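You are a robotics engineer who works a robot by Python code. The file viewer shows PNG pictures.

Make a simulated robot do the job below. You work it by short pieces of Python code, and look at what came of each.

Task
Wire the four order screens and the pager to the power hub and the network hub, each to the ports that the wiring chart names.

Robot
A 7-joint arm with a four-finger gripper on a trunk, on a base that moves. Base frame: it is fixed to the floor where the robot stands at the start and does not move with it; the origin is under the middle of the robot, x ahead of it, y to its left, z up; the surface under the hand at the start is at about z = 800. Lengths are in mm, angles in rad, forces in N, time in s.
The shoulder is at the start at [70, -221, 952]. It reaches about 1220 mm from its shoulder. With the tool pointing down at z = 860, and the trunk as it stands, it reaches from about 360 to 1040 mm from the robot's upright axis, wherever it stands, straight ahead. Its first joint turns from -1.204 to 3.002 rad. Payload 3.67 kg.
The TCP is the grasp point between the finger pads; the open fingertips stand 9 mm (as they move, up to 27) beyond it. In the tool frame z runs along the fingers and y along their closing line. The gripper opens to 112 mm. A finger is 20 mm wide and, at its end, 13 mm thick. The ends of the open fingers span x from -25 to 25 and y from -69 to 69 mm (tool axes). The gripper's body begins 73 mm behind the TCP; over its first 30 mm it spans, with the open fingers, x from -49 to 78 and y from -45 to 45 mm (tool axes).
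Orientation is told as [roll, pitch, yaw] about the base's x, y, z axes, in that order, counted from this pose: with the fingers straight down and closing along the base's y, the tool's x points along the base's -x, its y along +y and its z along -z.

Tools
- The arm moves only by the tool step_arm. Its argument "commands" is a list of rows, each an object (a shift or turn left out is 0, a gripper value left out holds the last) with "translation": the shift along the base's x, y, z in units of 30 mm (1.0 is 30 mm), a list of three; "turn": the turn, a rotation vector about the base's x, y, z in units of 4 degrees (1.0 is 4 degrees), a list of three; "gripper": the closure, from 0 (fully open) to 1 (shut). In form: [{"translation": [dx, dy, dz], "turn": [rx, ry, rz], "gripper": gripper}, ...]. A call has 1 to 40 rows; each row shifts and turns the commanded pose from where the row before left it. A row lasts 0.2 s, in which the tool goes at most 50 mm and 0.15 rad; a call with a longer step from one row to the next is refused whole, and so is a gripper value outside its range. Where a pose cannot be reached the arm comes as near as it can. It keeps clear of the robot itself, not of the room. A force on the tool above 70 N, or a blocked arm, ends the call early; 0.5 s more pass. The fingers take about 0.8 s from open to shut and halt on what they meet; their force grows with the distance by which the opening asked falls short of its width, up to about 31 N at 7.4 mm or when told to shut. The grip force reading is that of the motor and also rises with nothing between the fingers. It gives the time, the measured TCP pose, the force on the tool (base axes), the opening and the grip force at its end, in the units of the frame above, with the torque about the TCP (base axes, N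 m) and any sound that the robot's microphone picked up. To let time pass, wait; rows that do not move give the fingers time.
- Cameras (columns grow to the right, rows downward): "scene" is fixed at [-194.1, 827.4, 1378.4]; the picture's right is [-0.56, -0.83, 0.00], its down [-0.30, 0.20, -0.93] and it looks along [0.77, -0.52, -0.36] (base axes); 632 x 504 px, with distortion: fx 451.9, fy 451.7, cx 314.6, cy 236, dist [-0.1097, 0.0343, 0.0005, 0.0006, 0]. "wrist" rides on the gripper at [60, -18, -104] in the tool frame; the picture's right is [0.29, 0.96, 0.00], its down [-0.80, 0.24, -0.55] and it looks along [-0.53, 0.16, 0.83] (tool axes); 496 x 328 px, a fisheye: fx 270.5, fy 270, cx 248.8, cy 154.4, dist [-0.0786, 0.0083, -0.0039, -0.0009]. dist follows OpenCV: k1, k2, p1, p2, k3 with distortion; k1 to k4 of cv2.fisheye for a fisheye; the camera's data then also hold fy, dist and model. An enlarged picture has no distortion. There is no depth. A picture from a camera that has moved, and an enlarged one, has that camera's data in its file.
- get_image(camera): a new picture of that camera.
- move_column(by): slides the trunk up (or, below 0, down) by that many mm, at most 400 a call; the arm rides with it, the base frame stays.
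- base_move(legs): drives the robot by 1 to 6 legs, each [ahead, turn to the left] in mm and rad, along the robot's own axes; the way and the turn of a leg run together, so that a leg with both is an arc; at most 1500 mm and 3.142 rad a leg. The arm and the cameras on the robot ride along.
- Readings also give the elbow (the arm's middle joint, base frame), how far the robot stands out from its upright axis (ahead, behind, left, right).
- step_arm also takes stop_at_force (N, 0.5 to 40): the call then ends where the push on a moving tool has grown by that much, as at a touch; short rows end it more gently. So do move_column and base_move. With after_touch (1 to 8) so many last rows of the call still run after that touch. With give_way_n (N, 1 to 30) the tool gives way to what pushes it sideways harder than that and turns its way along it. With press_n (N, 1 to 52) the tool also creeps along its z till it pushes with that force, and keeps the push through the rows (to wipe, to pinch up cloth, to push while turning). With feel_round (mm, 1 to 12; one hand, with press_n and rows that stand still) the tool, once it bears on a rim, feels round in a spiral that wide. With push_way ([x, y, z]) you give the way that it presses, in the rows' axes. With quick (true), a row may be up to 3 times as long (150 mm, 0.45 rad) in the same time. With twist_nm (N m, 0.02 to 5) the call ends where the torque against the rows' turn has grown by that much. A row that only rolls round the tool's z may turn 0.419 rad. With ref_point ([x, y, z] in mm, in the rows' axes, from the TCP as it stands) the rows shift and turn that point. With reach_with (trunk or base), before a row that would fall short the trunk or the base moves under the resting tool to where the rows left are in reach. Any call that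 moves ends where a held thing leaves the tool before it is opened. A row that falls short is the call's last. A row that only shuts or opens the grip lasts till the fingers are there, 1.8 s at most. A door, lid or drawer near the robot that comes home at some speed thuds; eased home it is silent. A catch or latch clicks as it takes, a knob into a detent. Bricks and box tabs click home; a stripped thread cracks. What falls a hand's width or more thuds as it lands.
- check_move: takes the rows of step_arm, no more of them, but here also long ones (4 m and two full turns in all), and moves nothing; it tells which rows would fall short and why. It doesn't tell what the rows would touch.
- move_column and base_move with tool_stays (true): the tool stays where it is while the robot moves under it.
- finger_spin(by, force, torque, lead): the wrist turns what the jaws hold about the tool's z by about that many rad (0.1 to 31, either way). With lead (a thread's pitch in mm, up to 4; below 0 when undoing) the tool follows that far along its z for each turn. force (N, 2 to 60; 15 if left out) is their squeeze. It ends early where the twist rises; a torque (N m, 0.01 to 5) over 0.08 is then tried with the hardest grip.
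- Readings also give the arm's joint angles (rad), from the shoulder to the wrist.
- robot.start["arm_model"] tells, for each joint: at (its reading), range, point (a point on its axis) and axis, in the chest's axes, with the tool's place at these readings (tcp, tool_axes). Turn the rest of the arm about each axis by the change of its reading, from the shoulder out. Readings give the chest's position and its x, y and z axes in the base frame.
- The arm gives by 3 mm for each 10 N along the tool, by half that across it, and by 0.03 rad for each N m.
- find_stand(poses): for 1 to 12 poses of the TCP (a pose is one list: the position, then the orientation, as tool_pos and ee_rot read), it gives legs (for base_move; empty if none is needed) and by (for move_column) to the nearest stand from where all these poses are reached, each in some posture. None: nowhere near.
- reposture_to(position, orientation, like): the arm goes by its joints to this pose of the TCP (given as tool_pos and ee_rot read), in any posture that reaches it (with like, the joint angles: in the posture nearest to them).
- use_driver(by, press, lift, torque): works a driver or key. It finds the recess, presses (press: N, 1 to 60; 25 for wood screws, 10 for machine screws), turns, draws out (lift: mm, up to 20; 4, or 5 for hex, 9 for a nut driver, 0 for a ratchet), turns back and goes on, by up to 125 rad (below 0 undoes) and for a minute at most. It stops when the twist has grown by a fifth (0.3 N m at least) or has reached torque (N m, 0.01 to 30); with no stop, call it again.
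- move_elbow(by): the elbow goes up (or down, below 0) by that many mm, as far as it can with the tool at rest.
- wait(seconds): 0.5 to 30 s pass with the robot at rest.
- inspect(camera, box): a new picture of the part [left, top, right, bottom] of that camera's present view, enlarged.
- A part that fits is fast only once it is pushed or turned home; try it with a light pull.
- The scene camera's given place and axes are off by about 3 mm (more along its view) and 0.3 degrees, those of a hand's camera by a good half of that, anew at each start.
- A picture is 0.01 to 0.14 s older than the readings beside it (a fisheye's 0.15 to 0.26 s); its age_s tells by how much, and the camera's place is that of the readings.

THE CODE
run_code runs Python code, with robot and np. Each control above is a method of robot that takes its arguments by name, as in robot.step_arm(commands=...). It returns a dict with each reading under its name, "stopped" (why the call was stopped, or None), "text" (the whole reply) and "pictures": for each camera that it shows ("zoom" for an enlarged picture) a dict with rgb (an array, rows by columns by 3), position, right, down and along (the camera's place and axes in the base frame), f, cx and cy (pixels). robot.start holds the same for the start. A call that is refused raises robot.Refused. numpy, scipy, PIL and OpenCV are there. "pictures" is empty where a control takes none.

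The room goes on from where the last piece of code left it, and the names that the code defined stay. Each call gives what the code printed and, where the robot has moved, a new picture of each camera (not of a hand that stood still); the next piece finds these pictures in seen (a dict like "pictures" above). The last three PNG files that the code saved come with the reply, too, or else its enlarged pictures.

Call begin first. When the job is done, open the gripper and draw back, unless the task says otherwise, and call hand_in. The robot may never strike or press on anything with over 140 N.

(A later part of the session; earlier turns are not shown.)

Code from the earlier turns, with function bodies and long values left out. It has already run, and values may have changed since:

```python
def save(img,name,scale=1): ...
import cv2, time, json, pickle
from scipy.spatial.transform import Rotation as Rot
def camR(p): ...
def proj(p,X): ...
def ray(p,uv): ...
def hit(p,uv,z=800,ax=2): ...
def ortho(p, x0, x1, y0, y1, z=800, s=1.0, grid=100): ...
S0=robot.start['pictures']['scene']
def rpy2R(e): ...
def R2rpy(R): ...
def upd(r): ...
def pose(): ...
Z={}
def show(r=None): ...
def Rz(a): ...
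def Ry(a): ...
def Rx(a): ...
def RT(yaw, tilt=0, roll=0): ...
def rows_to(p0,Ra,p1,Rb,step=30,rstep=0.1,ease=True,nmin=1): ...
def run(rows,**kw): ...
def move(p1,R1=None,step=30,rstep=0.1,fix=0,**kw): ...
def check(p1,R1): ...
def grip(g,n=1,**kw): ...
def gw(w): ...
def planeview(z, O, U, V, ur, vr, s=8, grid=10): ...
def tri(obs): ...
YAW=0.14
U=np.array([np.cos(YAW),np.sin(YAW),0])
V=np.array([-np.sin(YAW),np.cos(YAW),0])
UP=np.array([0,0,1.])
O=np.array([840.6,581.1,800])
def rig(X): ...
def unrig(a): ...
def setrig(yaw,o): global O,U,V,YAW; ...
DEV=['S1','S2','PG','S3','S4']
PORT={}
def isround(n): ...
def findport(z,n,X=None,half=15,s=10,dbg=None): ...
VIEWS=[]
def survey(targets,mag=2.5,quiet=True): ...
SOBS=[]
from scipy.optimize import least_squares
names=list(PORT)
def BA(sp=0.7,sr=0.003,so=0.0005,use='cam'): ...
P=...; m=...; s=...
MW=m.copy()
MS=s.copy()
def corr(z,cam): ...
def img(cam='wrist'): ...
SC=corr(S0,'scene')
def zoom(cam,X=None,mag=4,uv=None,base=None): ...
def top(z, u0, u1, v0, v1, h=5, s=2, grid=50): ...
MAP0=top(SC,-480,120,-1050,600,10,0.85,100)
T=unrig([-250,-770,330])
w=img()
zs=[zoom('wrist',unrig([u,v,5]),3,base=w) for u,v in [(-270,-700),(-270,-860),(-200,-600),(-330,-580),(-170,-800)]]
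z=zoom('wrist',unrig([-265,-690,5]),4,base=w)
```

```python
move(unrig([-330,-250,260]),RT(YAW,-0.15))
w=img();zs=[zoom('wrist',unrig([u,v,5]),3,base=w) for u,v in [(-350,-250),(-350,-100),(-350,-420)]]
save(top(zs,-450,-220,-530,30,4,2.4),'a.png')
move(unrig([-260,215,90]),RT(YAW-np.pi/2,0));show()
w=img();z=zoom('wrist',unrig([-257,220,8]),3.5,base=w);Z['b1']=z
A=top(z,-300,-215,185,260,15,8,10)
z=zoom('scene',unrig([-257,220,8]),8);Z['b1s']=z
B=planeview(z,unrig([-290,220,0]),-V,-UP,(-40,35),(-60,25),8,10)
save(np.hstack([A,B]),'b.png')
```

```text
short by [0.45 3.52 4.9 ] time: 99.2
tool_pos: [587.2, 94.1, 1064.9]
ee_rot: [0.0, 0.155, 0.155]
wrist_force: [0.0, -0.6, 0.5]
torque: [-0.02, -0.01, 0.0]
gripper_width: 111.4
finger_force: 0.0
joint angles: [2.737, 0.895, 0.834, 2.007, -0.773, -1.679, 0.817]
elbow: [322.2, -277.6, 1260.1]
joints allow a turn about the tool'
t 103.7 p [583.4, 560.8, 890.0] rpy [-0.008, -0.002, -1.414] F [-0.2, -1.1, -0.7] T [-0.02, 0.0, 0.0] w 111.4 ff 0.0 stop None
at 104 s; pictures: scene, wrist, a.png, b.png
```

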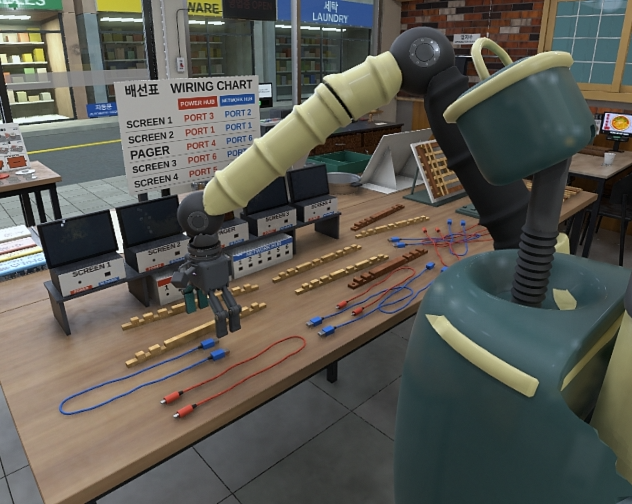

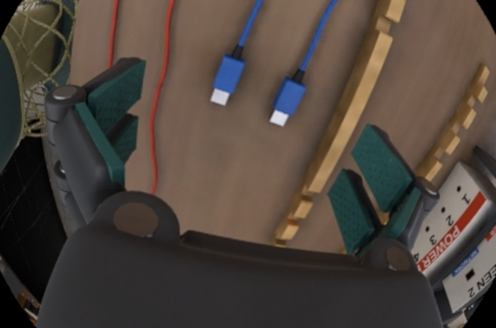

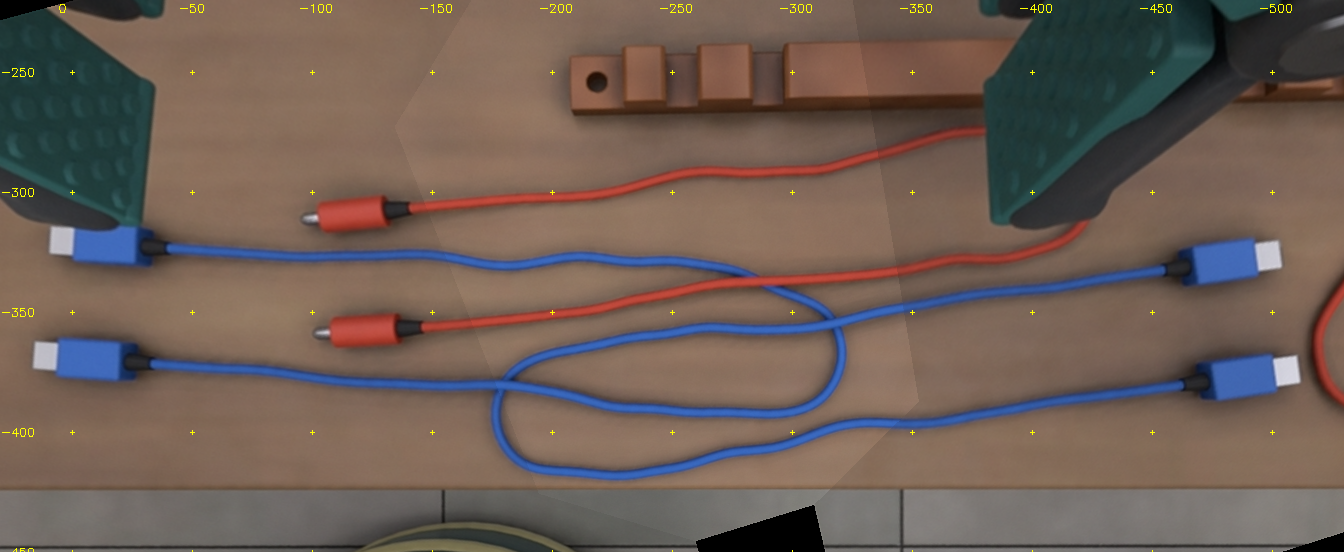

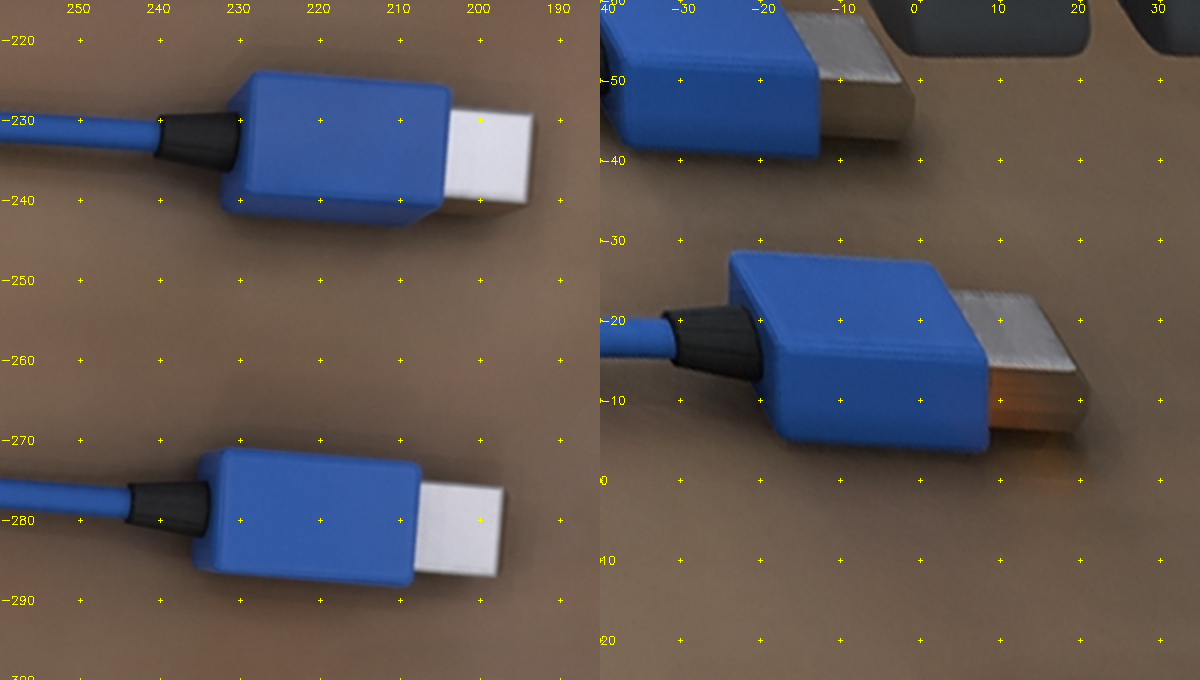

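```python
def cmask(z,col):
    a=z['rgb'].astype(float)+4;r,g,b=a[...,0],a[...,1],a[...,2]
    if col=='b': return ((b>1.45*r)&(b>1.22*g)&(b>45)).astype(np.uint8)
    return ((r>1.85*g)&(r>1.85*b)&(r>60)).astype(np.uint8)
DIM={'b':[26.,16,13],'r':[26.,13,13]}
def bodypts(col,dim=None):
    L,W,H=dim if dim is not None else DIM[col]
    if col=='b':
        c=0.45;P=[]
        for sx in(-1,1):
            for sy in(-1,1):
                for sz in(-1,1):
                    P+=[[sx*L/2,sy*(W/2-c),sz*(H/2-c)],[sx*(L/2-c),sy*W/2,sz*(H/2-c)],[sx*(L/2-c),sy*(W/2-c),sz*H/2]]
        return np.array(P)
    a=np.linspace(0,2*np.pi,32,endpoint=False)
    return np.array([[sx*L/2,W/2*np.cos(t),W/2*np.sin(t)] for sx in(-1,1) for t in a])
ANG=np.linspace(0,2*np.pi,48,endpoint=False);DIRS=np.stack([np.cos(ANG),np.sin(ANG)],1)
def blob(z,col,X):
    m=cmask(z,col);dist=np.linalg.norm(X-z['position']);ppm=z['f']/((X-z['position'])@z['along'])
    k=max(3,int(5.2*ppm))|1
    core=cv2.morphologyEx(m,cv2.MORPH_OPEN,cv2.getStructuringElement(cv2.MORPH_ELLIPSE,(k,k)))
    nl,lab,st,cen=cv2.connectedComponentsWithStats(core)
    if nl<2: return None
    uv=proj(z,X)[0];i=1+np.argmin(np.linalg.norm(cen[1:]-uv,axis=1))
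    k2=max(3,int(3*ppm))|1
    reg=cv2.dilate((lab==i).astype(np.uint8),cv2.getStructuringElement(cv2.MORPH_ELLIPSE,(k2,k2)))&m
    ys,xs=np.nonzero(reg);pts=cv2.convexHull(np.c_[xs,ys].astype(np.int32))[:,0].astype(float)
    return dict(sup=(pts@DIRS.T).max(0)+0.3,pts=pts,ppm=ppm,cen=cen[i],z=z)
def plugR(yaw,pitch=0,roll=0): return Rz(yaw)@Ry(-pitch)@Rx(roll)
def silres(bl,col,C,R,dim=None):
    uv=proj(bl['z'],C+bodypts(col,dim)@R.T)
    return ((uv@DIRS.T).max(0)-bl['sup'])/bl['ppm']
def drawplug(im,z,col,C,R,sc=1):
    uv=proj(z,C+bodypts(col)@R.T)*sc+(sc-1)/2
    cv2.polylines(im,[cv2.convexHull((uv*8).astype(np.int32))],True,(255,255,0),1,cv2.LINE_AA,3)
    uv=proj(z,[C,C+R[:,0]*25])*sc+(sc-1)/2;cv2.line(im,tuple(uv[0].astype(int)),tuple(uv[1].astype(int)),(0,255,0),1)
    return im
MV={'b':[Z['b1'],Z['b1s']],'r':[]}
for a in [(-260,290,70,YAW-np.pi/2,0.4),(-340,215,70,YAW,0.3),(-290,170,70,YAW+0.8,0.2)]:
    move(unrig(a[:3]),RT(a[3],a[4]));MV['b'].append(zoom('wrist',unrig([-257,220,8]),3.5))
for a in [(-360,290,70,YAW+np.pi/2,0.4),(-360,370,80,YAW+np.pi/2,0),(-400,360,70,YAW+0.2,0.2)]:
    move(unrig(a[:3]),RT(a[3],a[4]));MV['r'].append(zoom('wrist',unrig([-360,360,8]),3.5))
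move(unrig([-330,200,150]),RT(YAW,0));MV['r'].append(zoom('scene',unrig([-360,360,8]),8))
for col,seeds,y0 in [('b',[(-232,217,8),(-279,221,8)],YAW-np.pi/2),('r',[(-337,360,8),(-385,360,8)],YAW+np.pi/2)]:
  for sd in seeds:
    X=unrig(sd);B=[blob(z,col,X) for z in MV[col]]
    B=[b for b in B if b is not None and np.linalg.norm(b['cen']-proj(b['z'],X)[0])/b['ppm']<10]
    def f(x): return np.concatenate([silres(b,col,x[:3]+b['z']['right']*x[9+2*i]+b['z']['down']*x[10+2*i],plugR(*x[3:6]),x[6:9])/0.2 for i,b in enumerate(B)]+[x[9:]/0.15,[x[5]*10,(x[8]-13)*.01]])
    s=least_squares(f,np.r_[X,y0,0,0,DIM[col],np.zeros(2*len(B))],loss='soft_l1')
    print(col,len(B),rig(s.x[:3]),s.x[3:6]-[YAW,0,0],s.x[6:9],s.x[9:],np.std(s.fun)*.2)
save(np.hstack([z['rgb'] for z in MV['r'][:3]]),'a.png')
```

```text
b 5 [-232.49  218.14    7.9 ] [-1.66  0.01  0.  ] [24.99 15.16 12.1 ] [-0.22  1.97 -0.34 -0.15  0.98  0.16  0.09 -0.14  0.3  -0.08] 0.5456208195772855
b 5 [-280.06  222.16    8.38] [-1.63 -0.03  0.07] [25.15 15.47 10.14] [-0.06  2.31 -0.15  0.01  0.6   1.23  0.03 -0.35  0.16  0.15] 0.6571844251053413
r 4 [-338.56  357.07   10.13] [ 1.58 -0.04  0.  ] [25.46 12.16 13.  ] [ 0.01  0.18 -2.04 -0.04 -1.62 -0.02  0.12  0.23] 0.6840994186022912
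r 4 [-385.5   355.78    9.65] [ 1.6  -0.03  0.03] [25.53 12.21 13.  ] [-0.04  0.11 -1.94 -0.03 -1.77  0.03  0.53  0.16] 0.7197590552496885
at 124 s; pictures: scene, wrist, a.png
```

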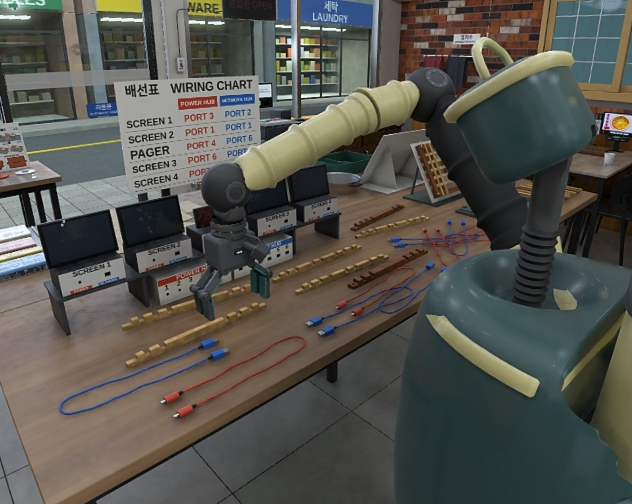

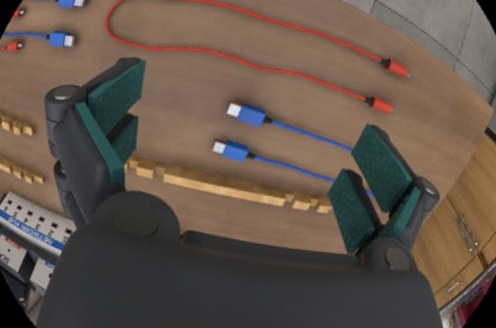

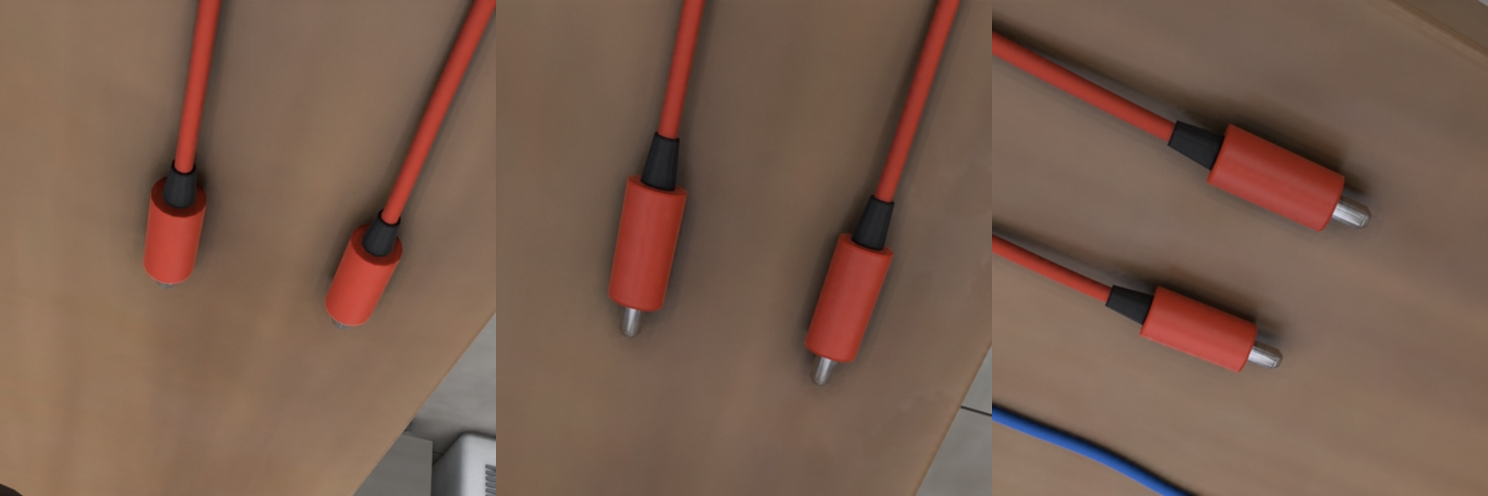

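```python
def still(n=3): 
    r=run([dict(translation=[0,0,0])]*n); return r
move(unrig([-280,90,50]),RT(YAW,0),fix=1);grip(gw(30),2);show()
p0,_=pose()
r=move(unrig([-280,90,33]),None,step=10);show()
r=run([dict(translation=[0,0,-0.7/30])]*20,stop_at_force=3);print(r['text'])
r=upd(robot.wait(seconds=0.5));show();w=img();print(rig(w['position']),w['tR'].T@(w['position']-w['tp']))
z=zoom('scene',pose()[0]-[0,0,20],8);save(z['rgb'],'a.png')
move(unrig([-280,90,60]),None)
```

```text
t 128.1 p [583.7, 435.3, 850.4] rpy [0.003, 0.002, 0.155] F [0.2, 0.1, -0.1] T [0.0, 0.01, -0.01] w 30.6 ff 0.0 stop None
t 129.5 p [583.7, 433.9, 833.9] rpy [0.003, 0.002, 0.155] F [0.0, -0.3, 0.7] T [0.01, 0.0, 0.0] w 30.6 ff 0.0 stop None
STOPPED: stopped in row 10: the force on the tool changed by as much as was asked; the commanded pose now lies on the row's line, as far along as the tool got
time: 131.9
tool_pos: [583.8, 433.5, 827.7]
ee_rot: [0.003, 0.001, 0.155]
wrist_force: [-0.5, 0.3, 0.1]
torque: [0.0, -0.03, -0.01]
gripper_width: 30.6
finger_force: 0.1
joint angles: [2.267, 0.319, 1.031, 2.044, -1.044, -1.073, 1.367]
elbow: [529.9, 3.7, 1261.9]
joints allow a turn about the tool's z of: [2.618, -4.538]
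trunk travel left (down, up): [-400.0, 440.0]
robot x, y, heading: [24.3, 302.6, 0.115]
stands out: [622.0, 280.0, 300.0, 441.0]
chest position: [25.7, 300.2, 951.4]
chest axes: [[0.9931, 0.1173, -0.0002], [-0.1173, 0.9931, 0.0003], [0.0002, -0.0002, 1.0]]
stopped in row 10: the force on the tool changed by as much as was asked; the commanded pose now lies on the row's line, as far along as the tool got
t 132.5 p [583.8, 433.5, 827.7] rpy [0.003, 0.001, 0.155] F [-0.1, -0.5, 0.2] T [0.0, -0.01, 0.0] w 30.6 ff 0.0 stop None
[-341.92   70.54  134.43] [  62.05  -18.41 -106.73]
at 134 s; pictures: scene, wrist, a.png
```

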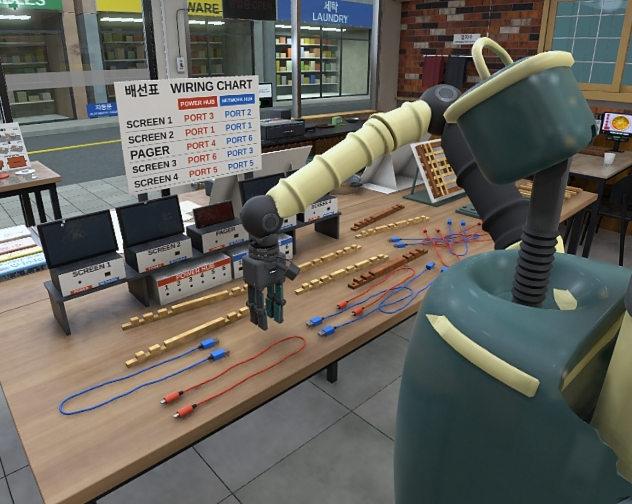

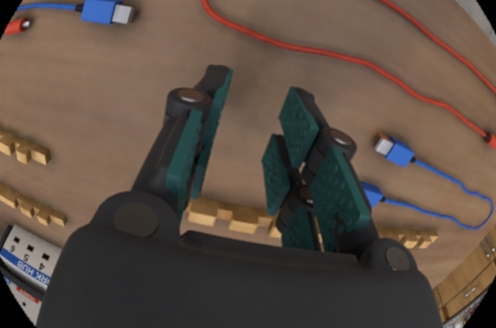

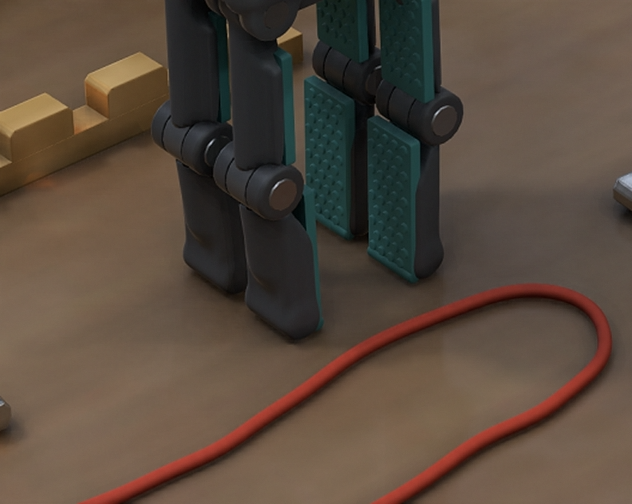

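```python
CRs=[Rot.from_rotvec(MW[3:]).as_matrix()@v['cR']@v['tR'] for v in VIEWS]
CR=Rot.from_matrix(np.array(CRs)).mean().as_matrix()
print(np.std([Rot.from_matrix(c@CR.T).as_rotvec() for c in CRs],0)*1000)
CT=np.mean([v['tR'].T@(v['cp']+v['cR'].T@MW[:3]-v['tp']) for v in VIEWS],0);print(CT)
def intool(z):
    q=dict(z);q['position']=CT.copy();q['right'],q['down'],q['along']=CR;return q
def toolfromcam(z):
    R=camR(z).T@CR; return z['position']-R@CT,R
DIM={'b':[25.3,15.5,12.0],'r':[25.6,12.3,12.3]}
ZT=801.0
def fitplug(z,col,X,yaw,roll=0.,free=False):
    b=blob(z,col,X)
    if b is None: return None
    X=hit(z,b['cen'],X[2])[0]
    if free:
        f=lambda x:np.r_[silres(b,col,x[:3],plugR(*x[3:6]))/0.2,(x[2]-X[2])/3,x[4]/.3,(x[5]-roll)/(.5 if col=='b' else .01)]
        s=least_squares(f,np.r_[X,yaw,0,roll],loss='soft_l1');return dict(C=s.x[:3],yaw=s.x[3],pitch=s.x[4],roll=s.x[5],rms=np.std(s.fun)*.2,b=b)
    f=lambda x:silres(b,col,np.r_[x[:2],X[2]],plugR(x[2],0,roll))/0.2
    s=least_squares(f,np.r_[X[:2],yaw],loss='soft_l1')
    return dict(C=np.r_[s.x[:2],X[2]],yaw=s.x[2],pitch=0,roll=roll,rms=np.sqrt(np.mean(s.fun**2))*.2,b=b)
GX=-18.0
def gpose(C,yaw,ztcp): return np.r_[C[0]+GX*np.cos(yaw),C[1]+GX*np.sin(yaw),ztcp]
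def look_plug(col,C,yaw,mag=4,roll=0.):
    z=zoom('wrist',C,mag);f=fitplug(z,col,C,yaw,roll);g=fitplug(z,col,C,yaw,roll,True)
    pt,Rt=toolfromcam(z)
    f['rel']=Rt.T@(f['C']-pt);f['dyaw']=(f['yaw']-R2rpy(Rt)[2]+np.pi)%(2*np.pi)-np.pi;f['z']=z;f['free']=g
    print('plug',rig(f['C']),'yaw %.3f rms %.2f'%(f['yaw']-YAW,f['rms']),'rel',f['rel'],'dyaw %.3f'%f['dyaw'],'| free h %.1f pitch %.2f roll %.2f rms %.2f'%(g['C'][2]-800,g['pitch'],g['roll'],g['rms']))
    f['im']=drawplug(z['rgb'].copy(),z,col,f['C'],plugR(f['yaw'],0,roll))
    return f
C=unrig([-232.5,218.1,7.1]);yw=YAW-1.66
move(gpose(C,yw,890),RT(yw));grip(gw(32))
f=look_plug('b',C,yw);ims=[f['im']]
move(gpose(f['C'],f['yaw'],850),RT(f['yaw']))
f=look_plug('b',f['C'],f['yaw']);ims.append(f['im'])
save(np.hstack(ims),'a.png')
```

```text
[1.61 1.5  1.44]
[  62.46  -17.72 -106.86]
plug [-231.65  216.43    7.1 ] yaw -1.655 rms 0.11 rel [-19.42   2.71  82.2 ] dyaw -0.001 | free h 6.3 pitch -0.00 roll -0.02 rms 0.09
plug [-231.8   218.79    7.1 ] yaw -1.652 rms 0.38 rel [-16.61   1.73  42.32] dyaw 0.002 | free h 2.9 pitch 0.04 roll -0.02 rms 0.12
at 140 s; pictures: scene, wrist, a.png
```

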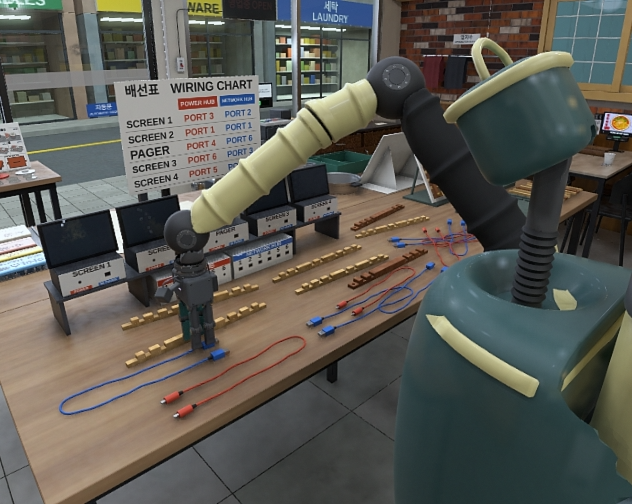

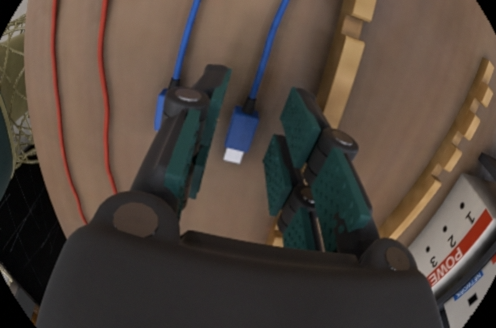

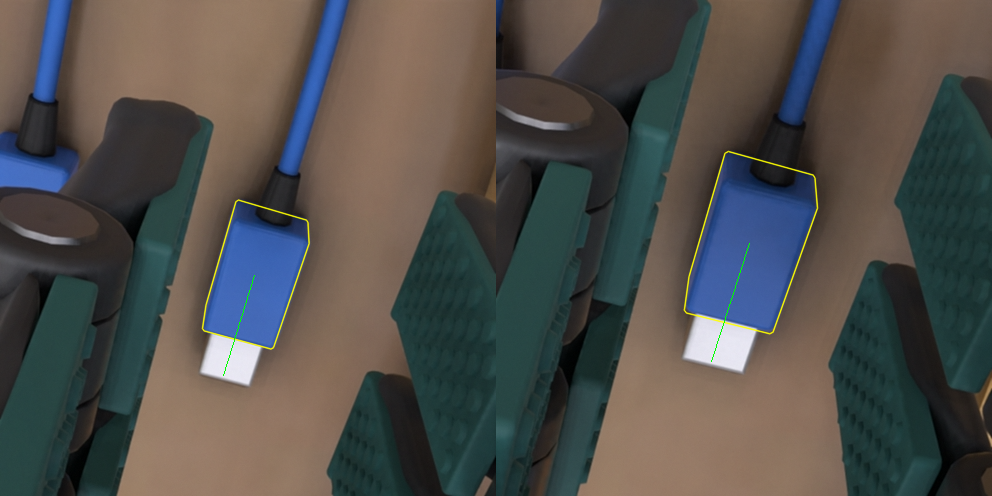

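```python
def shift(d,turn=(0,0,0),step=15,**kw):
    p0,Ra=pose()
    return run(rows_to(p0,Ra,p0+np.array(d,float),Rot.from_rotvec(turn).as_matrix()@Ra,step,0.08),**kw)
p,R=pose();d=R@np.array([f['rel'][0]-GX,f['rel'][1],0]);d[2]=835-p[2]
shift(d);show()
r=shift([0,0,828.8-pose()[0][2]],step=2,stop_at_force=4);show()
r=grip(1,1);show();r=still(2);show()
z=zoom('scene',pose()[0]-[0,0,20],8);save(z['rgb'],'a.png')
shift([0,0,40]);show()
p,R=pose();zw=zoom('wrist',p+R@[-22,0,22],4);z=zoom('scene',p-[0,0,20],8);save(z['rgb'],'b.png');save(zw['rgb'],'c.png',1.5)
```

```text
t 141.1 p [612.6, 586.0, 835.5] rpy [-0.002, 0.002, -1.5] F [-0.4, 0.1, 0.3] T [0.01, -0.01, 0.0] w 32.3 ff 0.0 stop None
t 142.8 p [611.1, 584.5, 827.4] rpy [-0.002, 0.002, -1.5] F [-0.2, 0.0, -0.5] T [-0.03, 0.02, 0.0] w 32.3 ff 0.1 stop None
t 143.6 p [611.3, 584.4, 827.3] rpy [-0.002, 0.002, -1.5] F [0.5, -0.4, 0.9] T [0.01, 0.0, -0.04] w 16.3 ff 31.1 stop None
t 144.1 p [611.3, 584.4, 827.3] rpy [-0.002, 0.002, -1.5] F [0.1, 0.2, 0.2] T [0.01, -0.03, 0.03] w 16.3 ff 30.7 stop None
t 145.8 p [612.5, 585.2, 866.9] rpy [-0.002, 0.002, -1.5] F [0.1, -0.2, 0.4] T [0.04, 0.0, -0.01] w 16.3 ff 30.8 stop None
at 146 s; pictures: scene, wrist, a.png, b.png, c.png
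```

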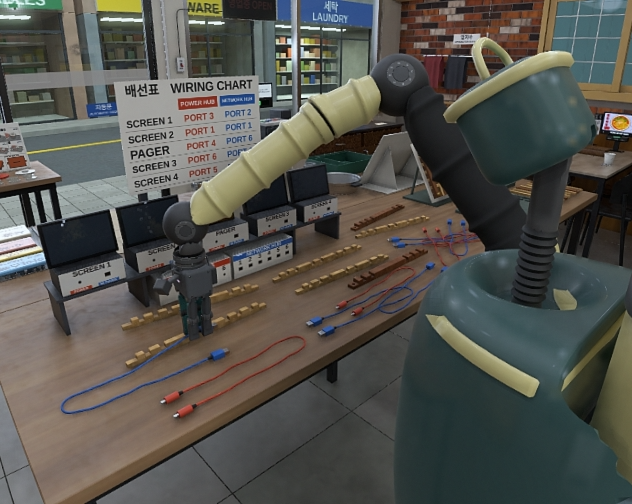

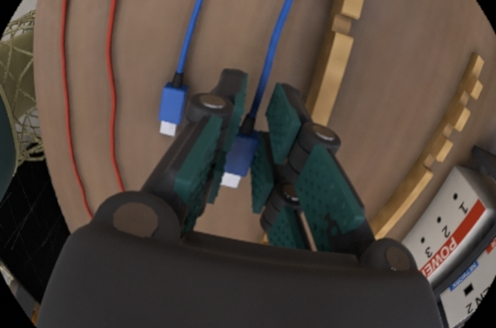

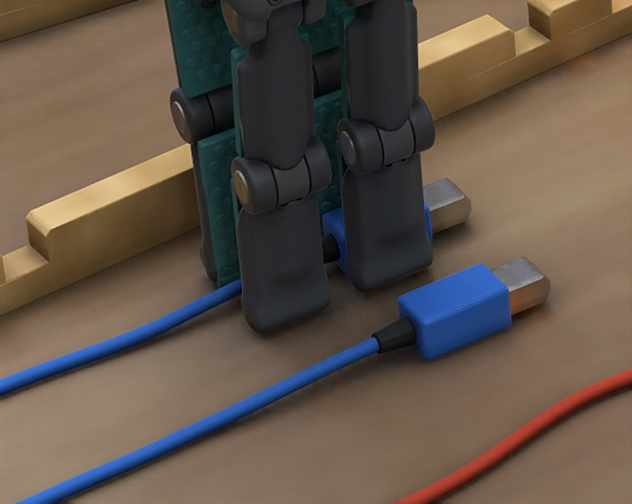

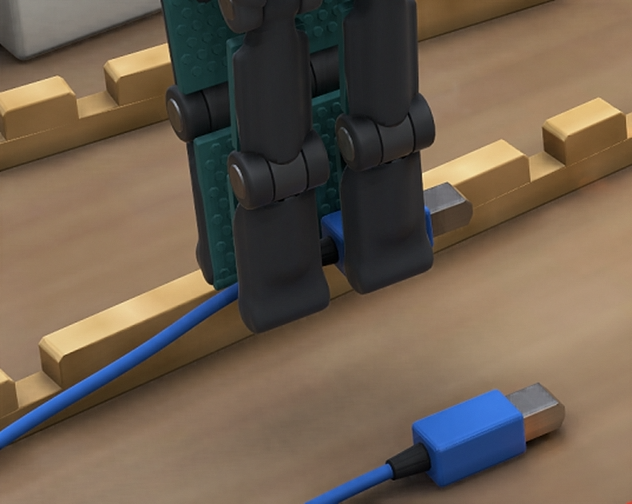

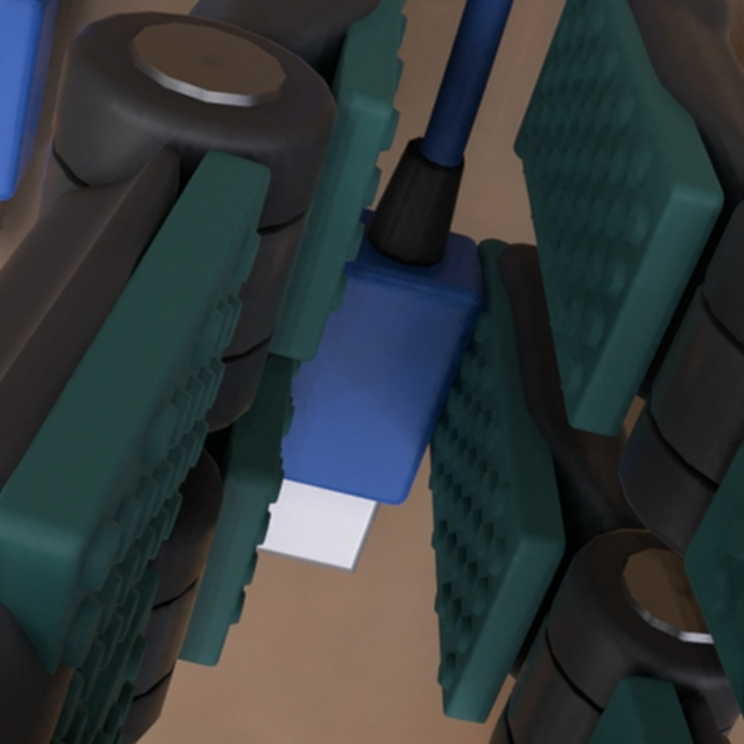

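```python
q=intool(zw)
for nm,uv,zz in [('tipFR',(353,570),16.5),('tipRR',(377,502),16.5),('bodyFR',(404,503),14.5),('bodyRR',(484,297),14.5),('bodyRRlow',(476,240),26.5)]:
    print(nm,hit(q,np.array(uv)/1.5-.17,zz)[0])
for nm,uv,yy in [('rear pad tip front corner',(516,148),8),('front pad rear tip',(482,243),8),('front pad top front',(447,713),8),('rear pad top front',(573,425),8),('rear pad top rear',(678,190),8),('L front pad top front',(217,665),-8),('L rear top front',(313,360),-8),('L rear top rear',(392,110),-8)]:
    print(nm,hit(q,np.array(uv)/1.5-.17,yy,1)[0])
p,R=pose()
A=planeview(z,p-8*R[:,1],-R[:,0],R[:,2],(-40,55),(-10,40),9,5)
zs=zoom('scene',unrig([-70,150,10]),8);save(np.hstack([zs['rgb']]),'b.png',1.5);Z['slat']=zs
save(A,'a.png')
```

```text
tipFR [-42.36   6.87  16.5 ]
tipRR [-32.85   6.78  16.5 ]
bodyFR [-30.65   9.01  14.5 ]
bodyRR [-5.42  9.18 14.5 ]
bodyRRlow [-6.15  9.05 26.5 ]
rear pad tip front corner [ 7.81  8.   18.63]
front pad rear tip [-1.99  8.   18.14]
front pad top front [-15.3   8.  -28.4]
rear pad top front [ 11.17   8.   -28.2 ]
rear pad top rear [ 28.5    8.   -28.44]
L front pad top front [-23.11  -8.   -20.65]
L rear top front [  6.07  -8.   -20.36]
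L rear top rear [ 24.99  -8.   -20.33]
at 146 s; pictures: b.png, a.png
```

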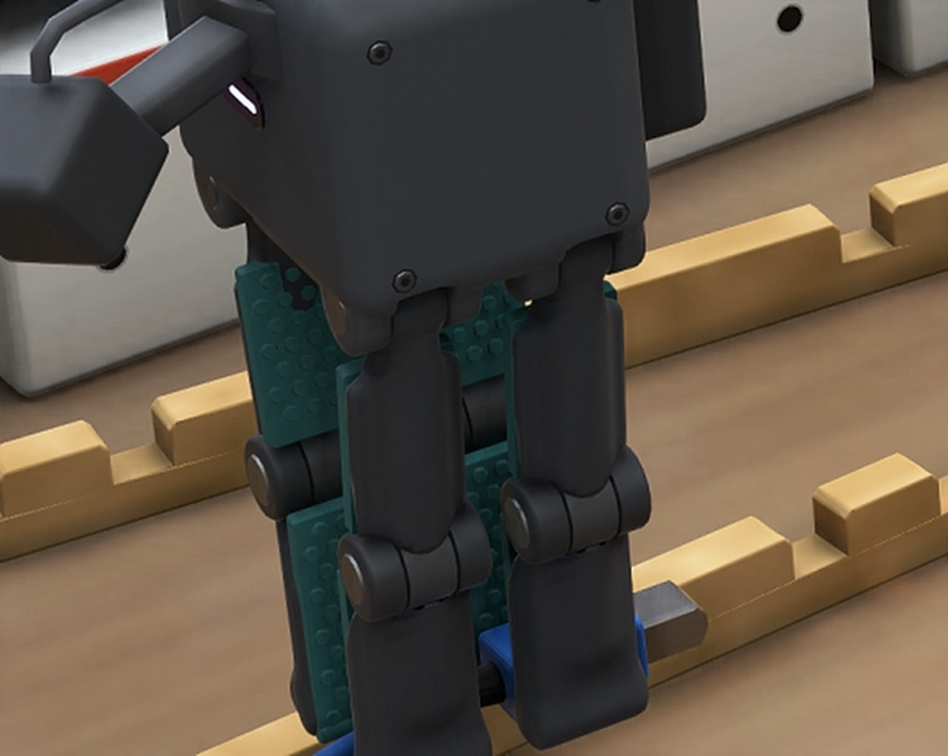

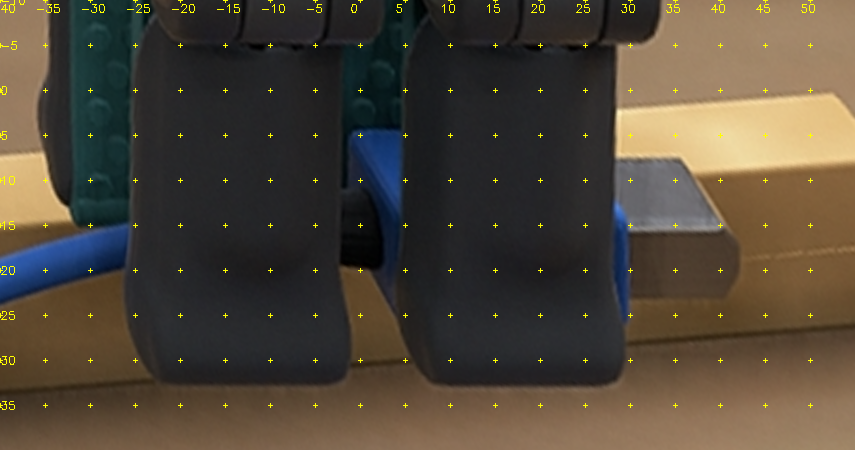

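```python
CT[1]-=1.1
def path(pts,step=25,rstep=0.1,**kw):
    # pts: list of (pos,R); one smooth run
    p0,Ra=pose();rows=[]
    for p1,R1 in pts:
        R1=Ra if R1 is None else R1
        rows+=rows_to(p0,Ra,p1,R1,step,rstep);p0,Ra=np.array(p1,float),R1
    return run(rows,**kw)
TIP=np.array([-44.4,0,20.3])
def prepose(n,s,dh=0): return PORT[n]-s*U+dh*UP-RT(YAW)@TIP
path([(unrig([-225,240,200]),None),(unrig([-140,60,230]),RT(YAW-0.3)),(prepose('N2',25,90),RT(YAW)),(prepose('N2',20,15),None)]);show()
```

```text
t 155.4 p [821.3, 318.4, 864.4] rpy [0.005, -0.002, 0.154] F [-0.2, 0.0, -0.7] T [0.01, -0.01, -0.06] w 16.3 ff 30.7 stop None
at 155 s; pictures: scene, wrist
```

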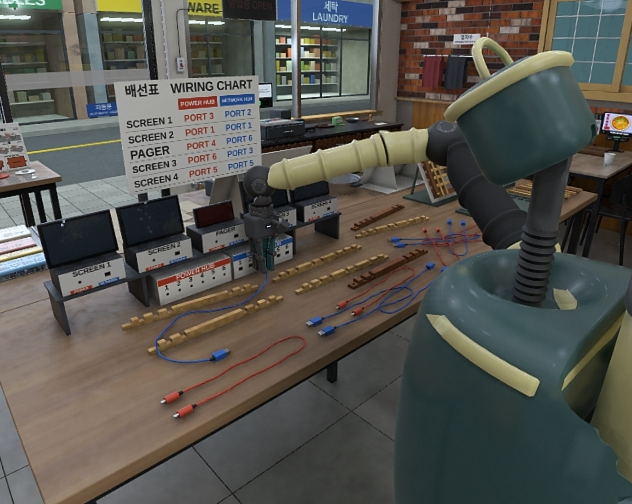

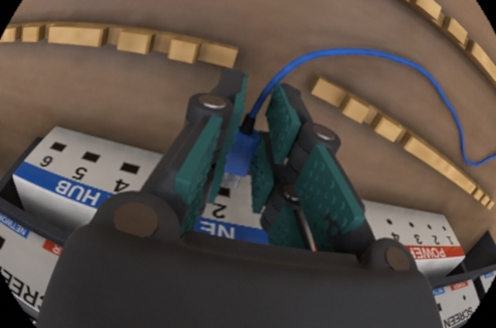

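```python
def smap(u0=-450,u1=60,v0=-650,v1=600,h=10,s=1.1,grid=100):
    zs=[zoom('scene',unrig([(u0+u1)/2,v,10]),2.5) for v in np.arange(v1-150,v0,-280)]
    return top(zs,u0,u1,v0,v1,h,s,grid)
A=smap(-450,60,-150,600,10,1.3,50);B=top(SC,-300,0,-150,600,10,1.3,50)
save(np.vstack([A,B]),'a.png')
z=zoom('scene',unrig([-190,320,10]),6);save(z['rgb'],'b.png')
```

```text
at 155 s; pictures: a.png, b.png
```

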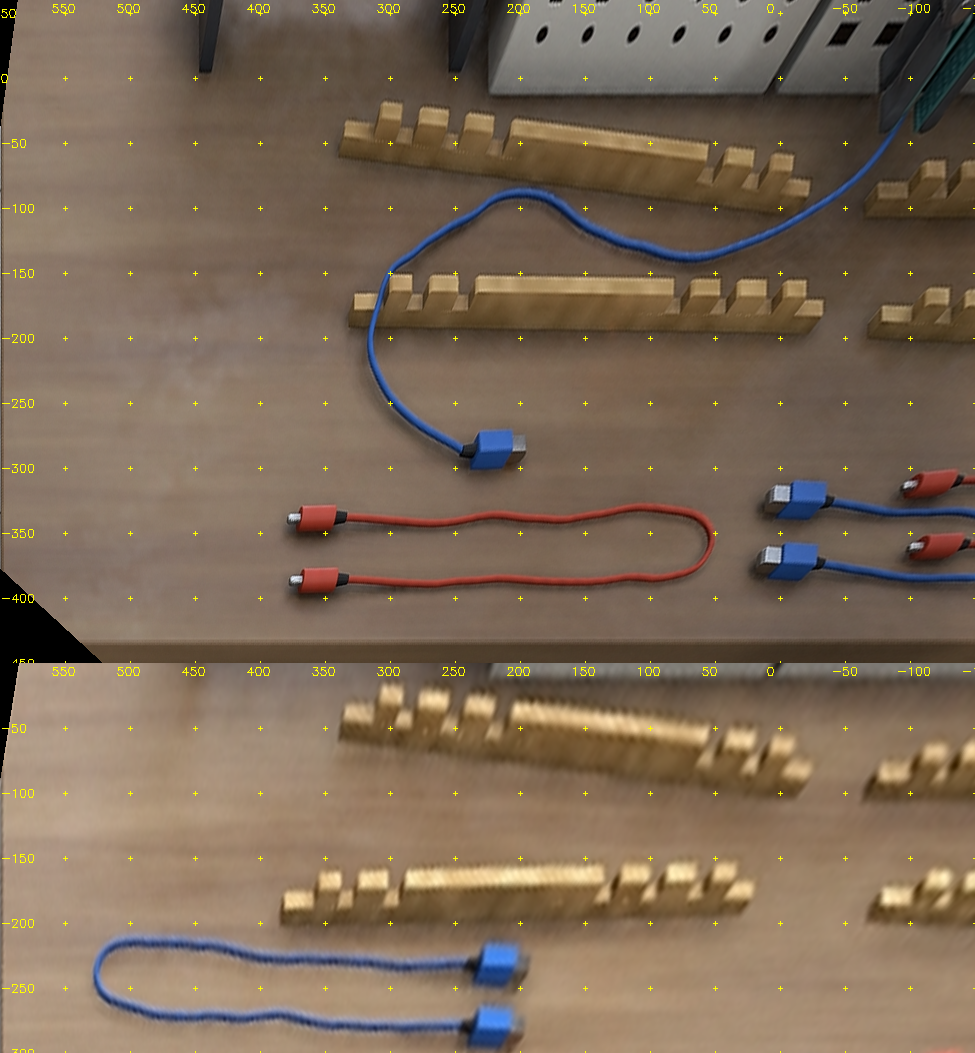

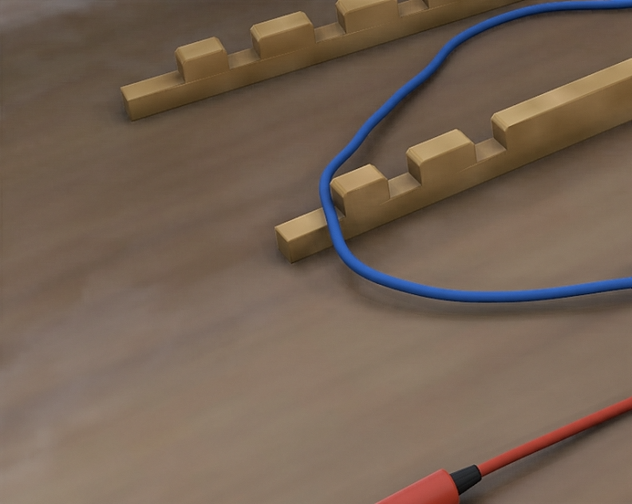

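```python
def locate(n,mag=2.6,verbose=True,extra=()):
    # tool pose in the rig from the ports that the wrist camera sees
    w=img();obs={};zs=[]
    cands=[n]+list(extra)
    far=sorted([m for m in PORT if m!=n and m not in PLUGGED],key=lambda m:np.linalg.norm(PORT[m]-PORT[n]))
    vis=[]
    for m in far:
        uv=proj(w,PORT[m])[0]
        if np.linalg.norm(PORT[m]-PORT[n])>260: continue
        if 15<uv[0]<480 and 10<uv[1]<235+max(0,uv[0]-350)*.0 and not (130<uv[0]<375 and uv[1]>60): vis.append(m)
    covered=set()
    for m in cands+vis:
        if m in covered: continue
        if len(zs)>=4: break
        z=zoom('wrist',PORT[m],4 if m==n else mag,base=w);zs.append(z);covered.add(m)
        for k in PORT:
            if k in PLUGGED: continue
            o=findport(z,k,half=12)
            if o and k not in obs and np.linalg.norm(o['X']-PORT[k])<6:
                o['d']=camR(z)@ray(z,o['uv'])[0];obs[k]=o;covered.add(k)
    def f(x):
        cR=Rot.from_rotvec(x[3:]).as_matrix()@camR(w);cp=w['position']+x[:3];out=[x[:3]/0.9,x[3:]/0.003]
        for k,o in obs.items():
            d=cR@(PORT[k]-cp);out.append((d/np.linalg.norm(d)-o['d'])/(0.0003 if k==n else 0.0005))
        return np.concatenate(out)
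    s=least_squares(f,np.zeros(6),loss='soft_l1',x_scale=[1,1,1,.003,.003,.003])
    q=dict(w);q['position']=w['position']+s.x[:3];q['right'],q['down'],q['along']=Rot.from_rotvec(s.x[3:]).as_matrix()@camR(w)
    pt,Rt=toolfromcam(q)
    e=rig(pt+Rt@TIP)-rig(PORT[n]);rv=Rot.from_matrix(Rt@RT(YAW).T).as_rotvec()
    if verbose: print('tip-port',e,'rot',np.round(rv*1000),'seen',list(obs),'res %.1f'%(np.abs(s.fun[6:]).max() if obs else 0),'dcam',s.x[:3])
    return dict(e=e,rv=rv,obs=obs,z=zs[0],q=q,pt=pt,Rt=Rt)
PLUGGED=set()
def rshift(d,turn=(0,0,0),**kw): return shift(d[0]*U+d[1]*V+d[2]*UP,turn,**kw)
L=locate('N2')
rshift(np.array([-11,0,0])-L['e'],-L['rv'],step=6);show()
L=locate('N2');save(L['z']['rgb'],'a.png',1.5)
```

```text
tip-port [-19.68   0.9   15.13] rot [ 5. -0. -4.] seen ['N4', 'N5', 'N6', 'P1', 'P2', 'P3', 'P4', 'S1n', 'S2p'] res 0.8 dcam [ 0.7   0.38 -0.49]
t 157.2 p [828.2, 317.3, 848.2] rpy [0.005, -0.001, 0.151] F [0.1, 0.1, -0.4] T [0.03, 0.05, -0.01] w 16.3 ff 30.4 stop None
tip-port [-11.81  -0.54  -0.13] rot [ 5.  1. -5.] seen ['N4', 'N5', 'N6', 'P1', 'P2', 'P3', 'P4', 'P5', 'S2p', 'S2n'] res 0.7 dcam [ 0.9   0.82 -0.45]
at 157 s; pictures: scene, wrist, a.png
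```

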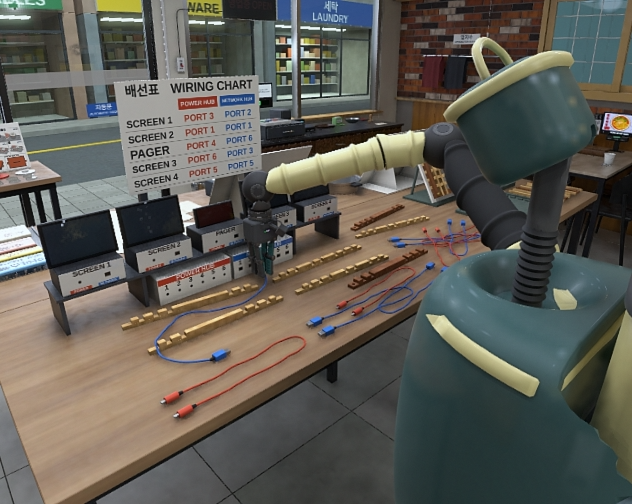

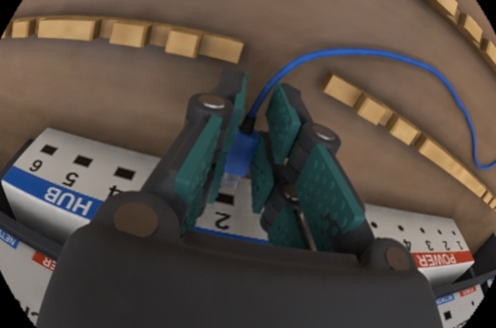

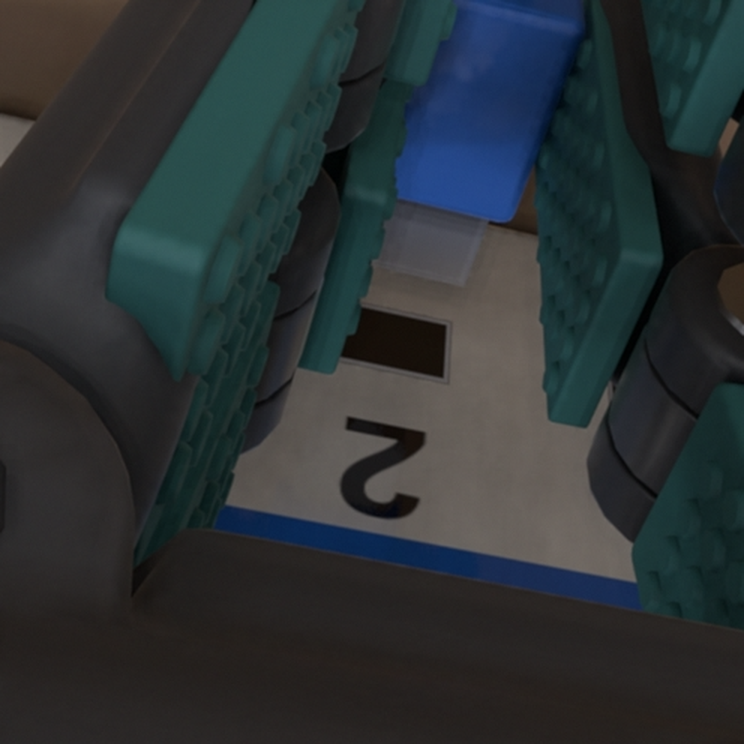

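```python
def overlay(L,n,col,sc=1.5):
    z=dict(L['z']);z['position']=L['q']['position'];z['right'],z['down'],z['along']=L['q']['right'],L['q']['down'],L['q']['along']
    im=cv2.resize(np.clip(z['rgb'].astype(float)*1.4,0,255).astype(np.uint8),None,fx=sc,fy=sc,interpolation=cv2.INTER_CUBIC)
    def pl(P,c,closed=True):
        uv=proj(z,P)*sc+(sc-1)/2;cv2.polylines(im,[(uv*8).astype(np.int32)],closed,c,1,cv2.LINE_AA,3)
    T=lambda P:L['pt']+(TIP+np.array(P,float))@L['Rt'].T
    if col=='b':
        pl([PORT[n]+a*6.4*V+b*4.45*UP for a,b in[(1,1),(1,-1),(-1,-1),(-1,1)]],(255,255,0))
        pl(T([(13.4,5.8,-3.8),(2,5.8,-3.8),(2,-5.8,-3.8)]),(0,255,0),False)
        pl(T([(39,8,-6),(13.6,8,-6),(13.6,-8,-6)]),(0,255,0),False)
    else:
        a=np.linspace(0,2*np.pi,32)
        pl([PORT[n]+3.3*np.cos(t)*V+3.3*np.sin(t)*UP for t in a],(255,255,0))
        pl(T([(RPIN,6.2*np.cos(t),6.2*np.sin(t)) for t in a]),(0,255,0))
        pl(T([(RPIN+25.8,6.2*np.cos(t),6.2*np.sin(t)) for t in a]),(0,255,0))
        pl(T([(2.75,2.75*np.cos(t),2.75*np.sin(t)) for t in a]),(0,255,0))
    return im
A=overlay(L,'N2','b')
rshift(np.array([-3,0,0])-L['e'],step=4);show()
L=locate('N2');B=overlay(L,'N2','b');save(np.hstack([A[:520,200:680],B[:520,200:680]]),'a.png')
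```

```text
t 158.7 p [836.9, 321.4, 849.2] rpy [0.007, -0.002, 0.154] F [0.6, -0.2, -0.6] T [0.03, 0.0, -0.02] w 16.3 ff 30.8 stop None
tip-port [-3.58  0.48 -0.84] rot [ 5.  0. -4.] seen ['N4', 'N5', 'N6', 'P1', 'P2', 'P3', 'P4', 'P5', 'S2p', 'S2n'] res 0.8 dcam [-0.5  -0.33  0.78]
at 159 s; pictures: scene, wrist, a.png
```

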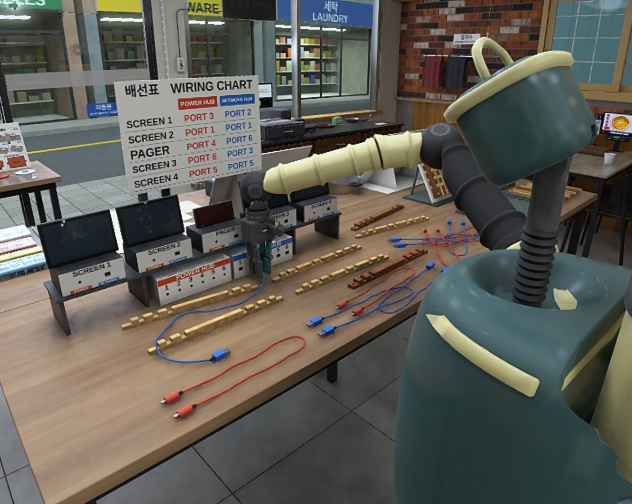

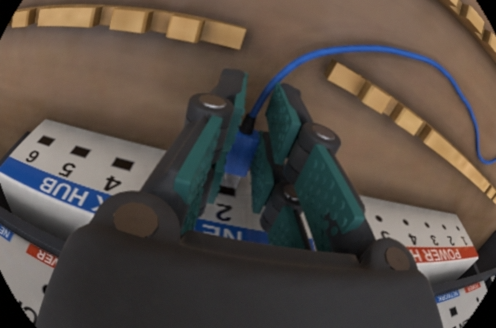

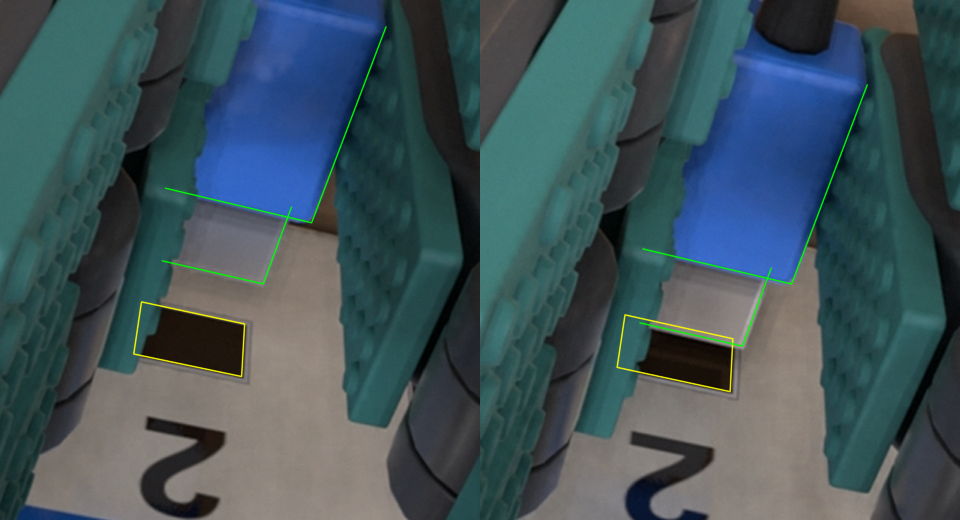

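```python
def push(dist,F,step=1.0,**kw):
    n=int(np.ceil(abs(dist)/step));d=U*dist/n/30
    r=upd(robot.step_arm(commands=[dict(translation=[float(x) for x in d])]*n,stop_at_force=F,**kw))
    Fr=np.array(r['wrist_force']);t=r['text']
    print('push: rig',rig(r['tool_pos']),'F',np.array([Fr@U,Fr@V,Fr[2]]),'|',(r['stopped'] or '')[:50],'|',[l for l in t.split('\n') if 'sound' in l or 'click' in l or 'heard' in l])
    return r
rshift(np.array([-1.5,0,0])-L['e'],step=4)
L=locate('N2')
r=push(17,12);print(r['text'][-400:])
L=locate('N2');save(overlay(L,'N2','b'),'a.png')
```

```text
tip-port [-1.76  0.6  -0.08] rot [ 6.  0. -5.] seen ['N4', 'N5', 'N6', 'P1', 'P2', 'P3', 'P4', 'P5', 'S2p', 'S2n'] res 0.9 dcam [-1.39  0.11 -0.06]
push: rig [-32.95 -61.88  49.1 ] F [ 1.8  -0.79  0.9 ] | stopped in row 15: the force on the tool changed b | []
travel left (down, up): [-400.0, 440.0]
robot x, y, heading: [24.3, 302.7, 0.115]
stands out: [887.0, 280.0, 300.0, 513.0]
chest position: [24.4, 300.1, 952.1]
chest axes: [[0.9931, 0.1175, -0.0003], [-0.1175, 0.9931, 0.0004], [0.0003, -0.0003, 1.0]]
stopped in row 15: the force on the tool changed by as much as was asked; the commanded pose now lies on the row's line, as far along as the tool got
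tip-port [10.86  0.2  -0.17] rot [-0. 10. -3.] seen ['N4', 'N5', 'N6', 'P1', 'P2', 'P3', 'P4', 'P5', 'S2p', 'S2n'] res 0.8 dcam [0.34 0.82 0.13]
at 163 s; pictures: scene, wrist, a.png
```

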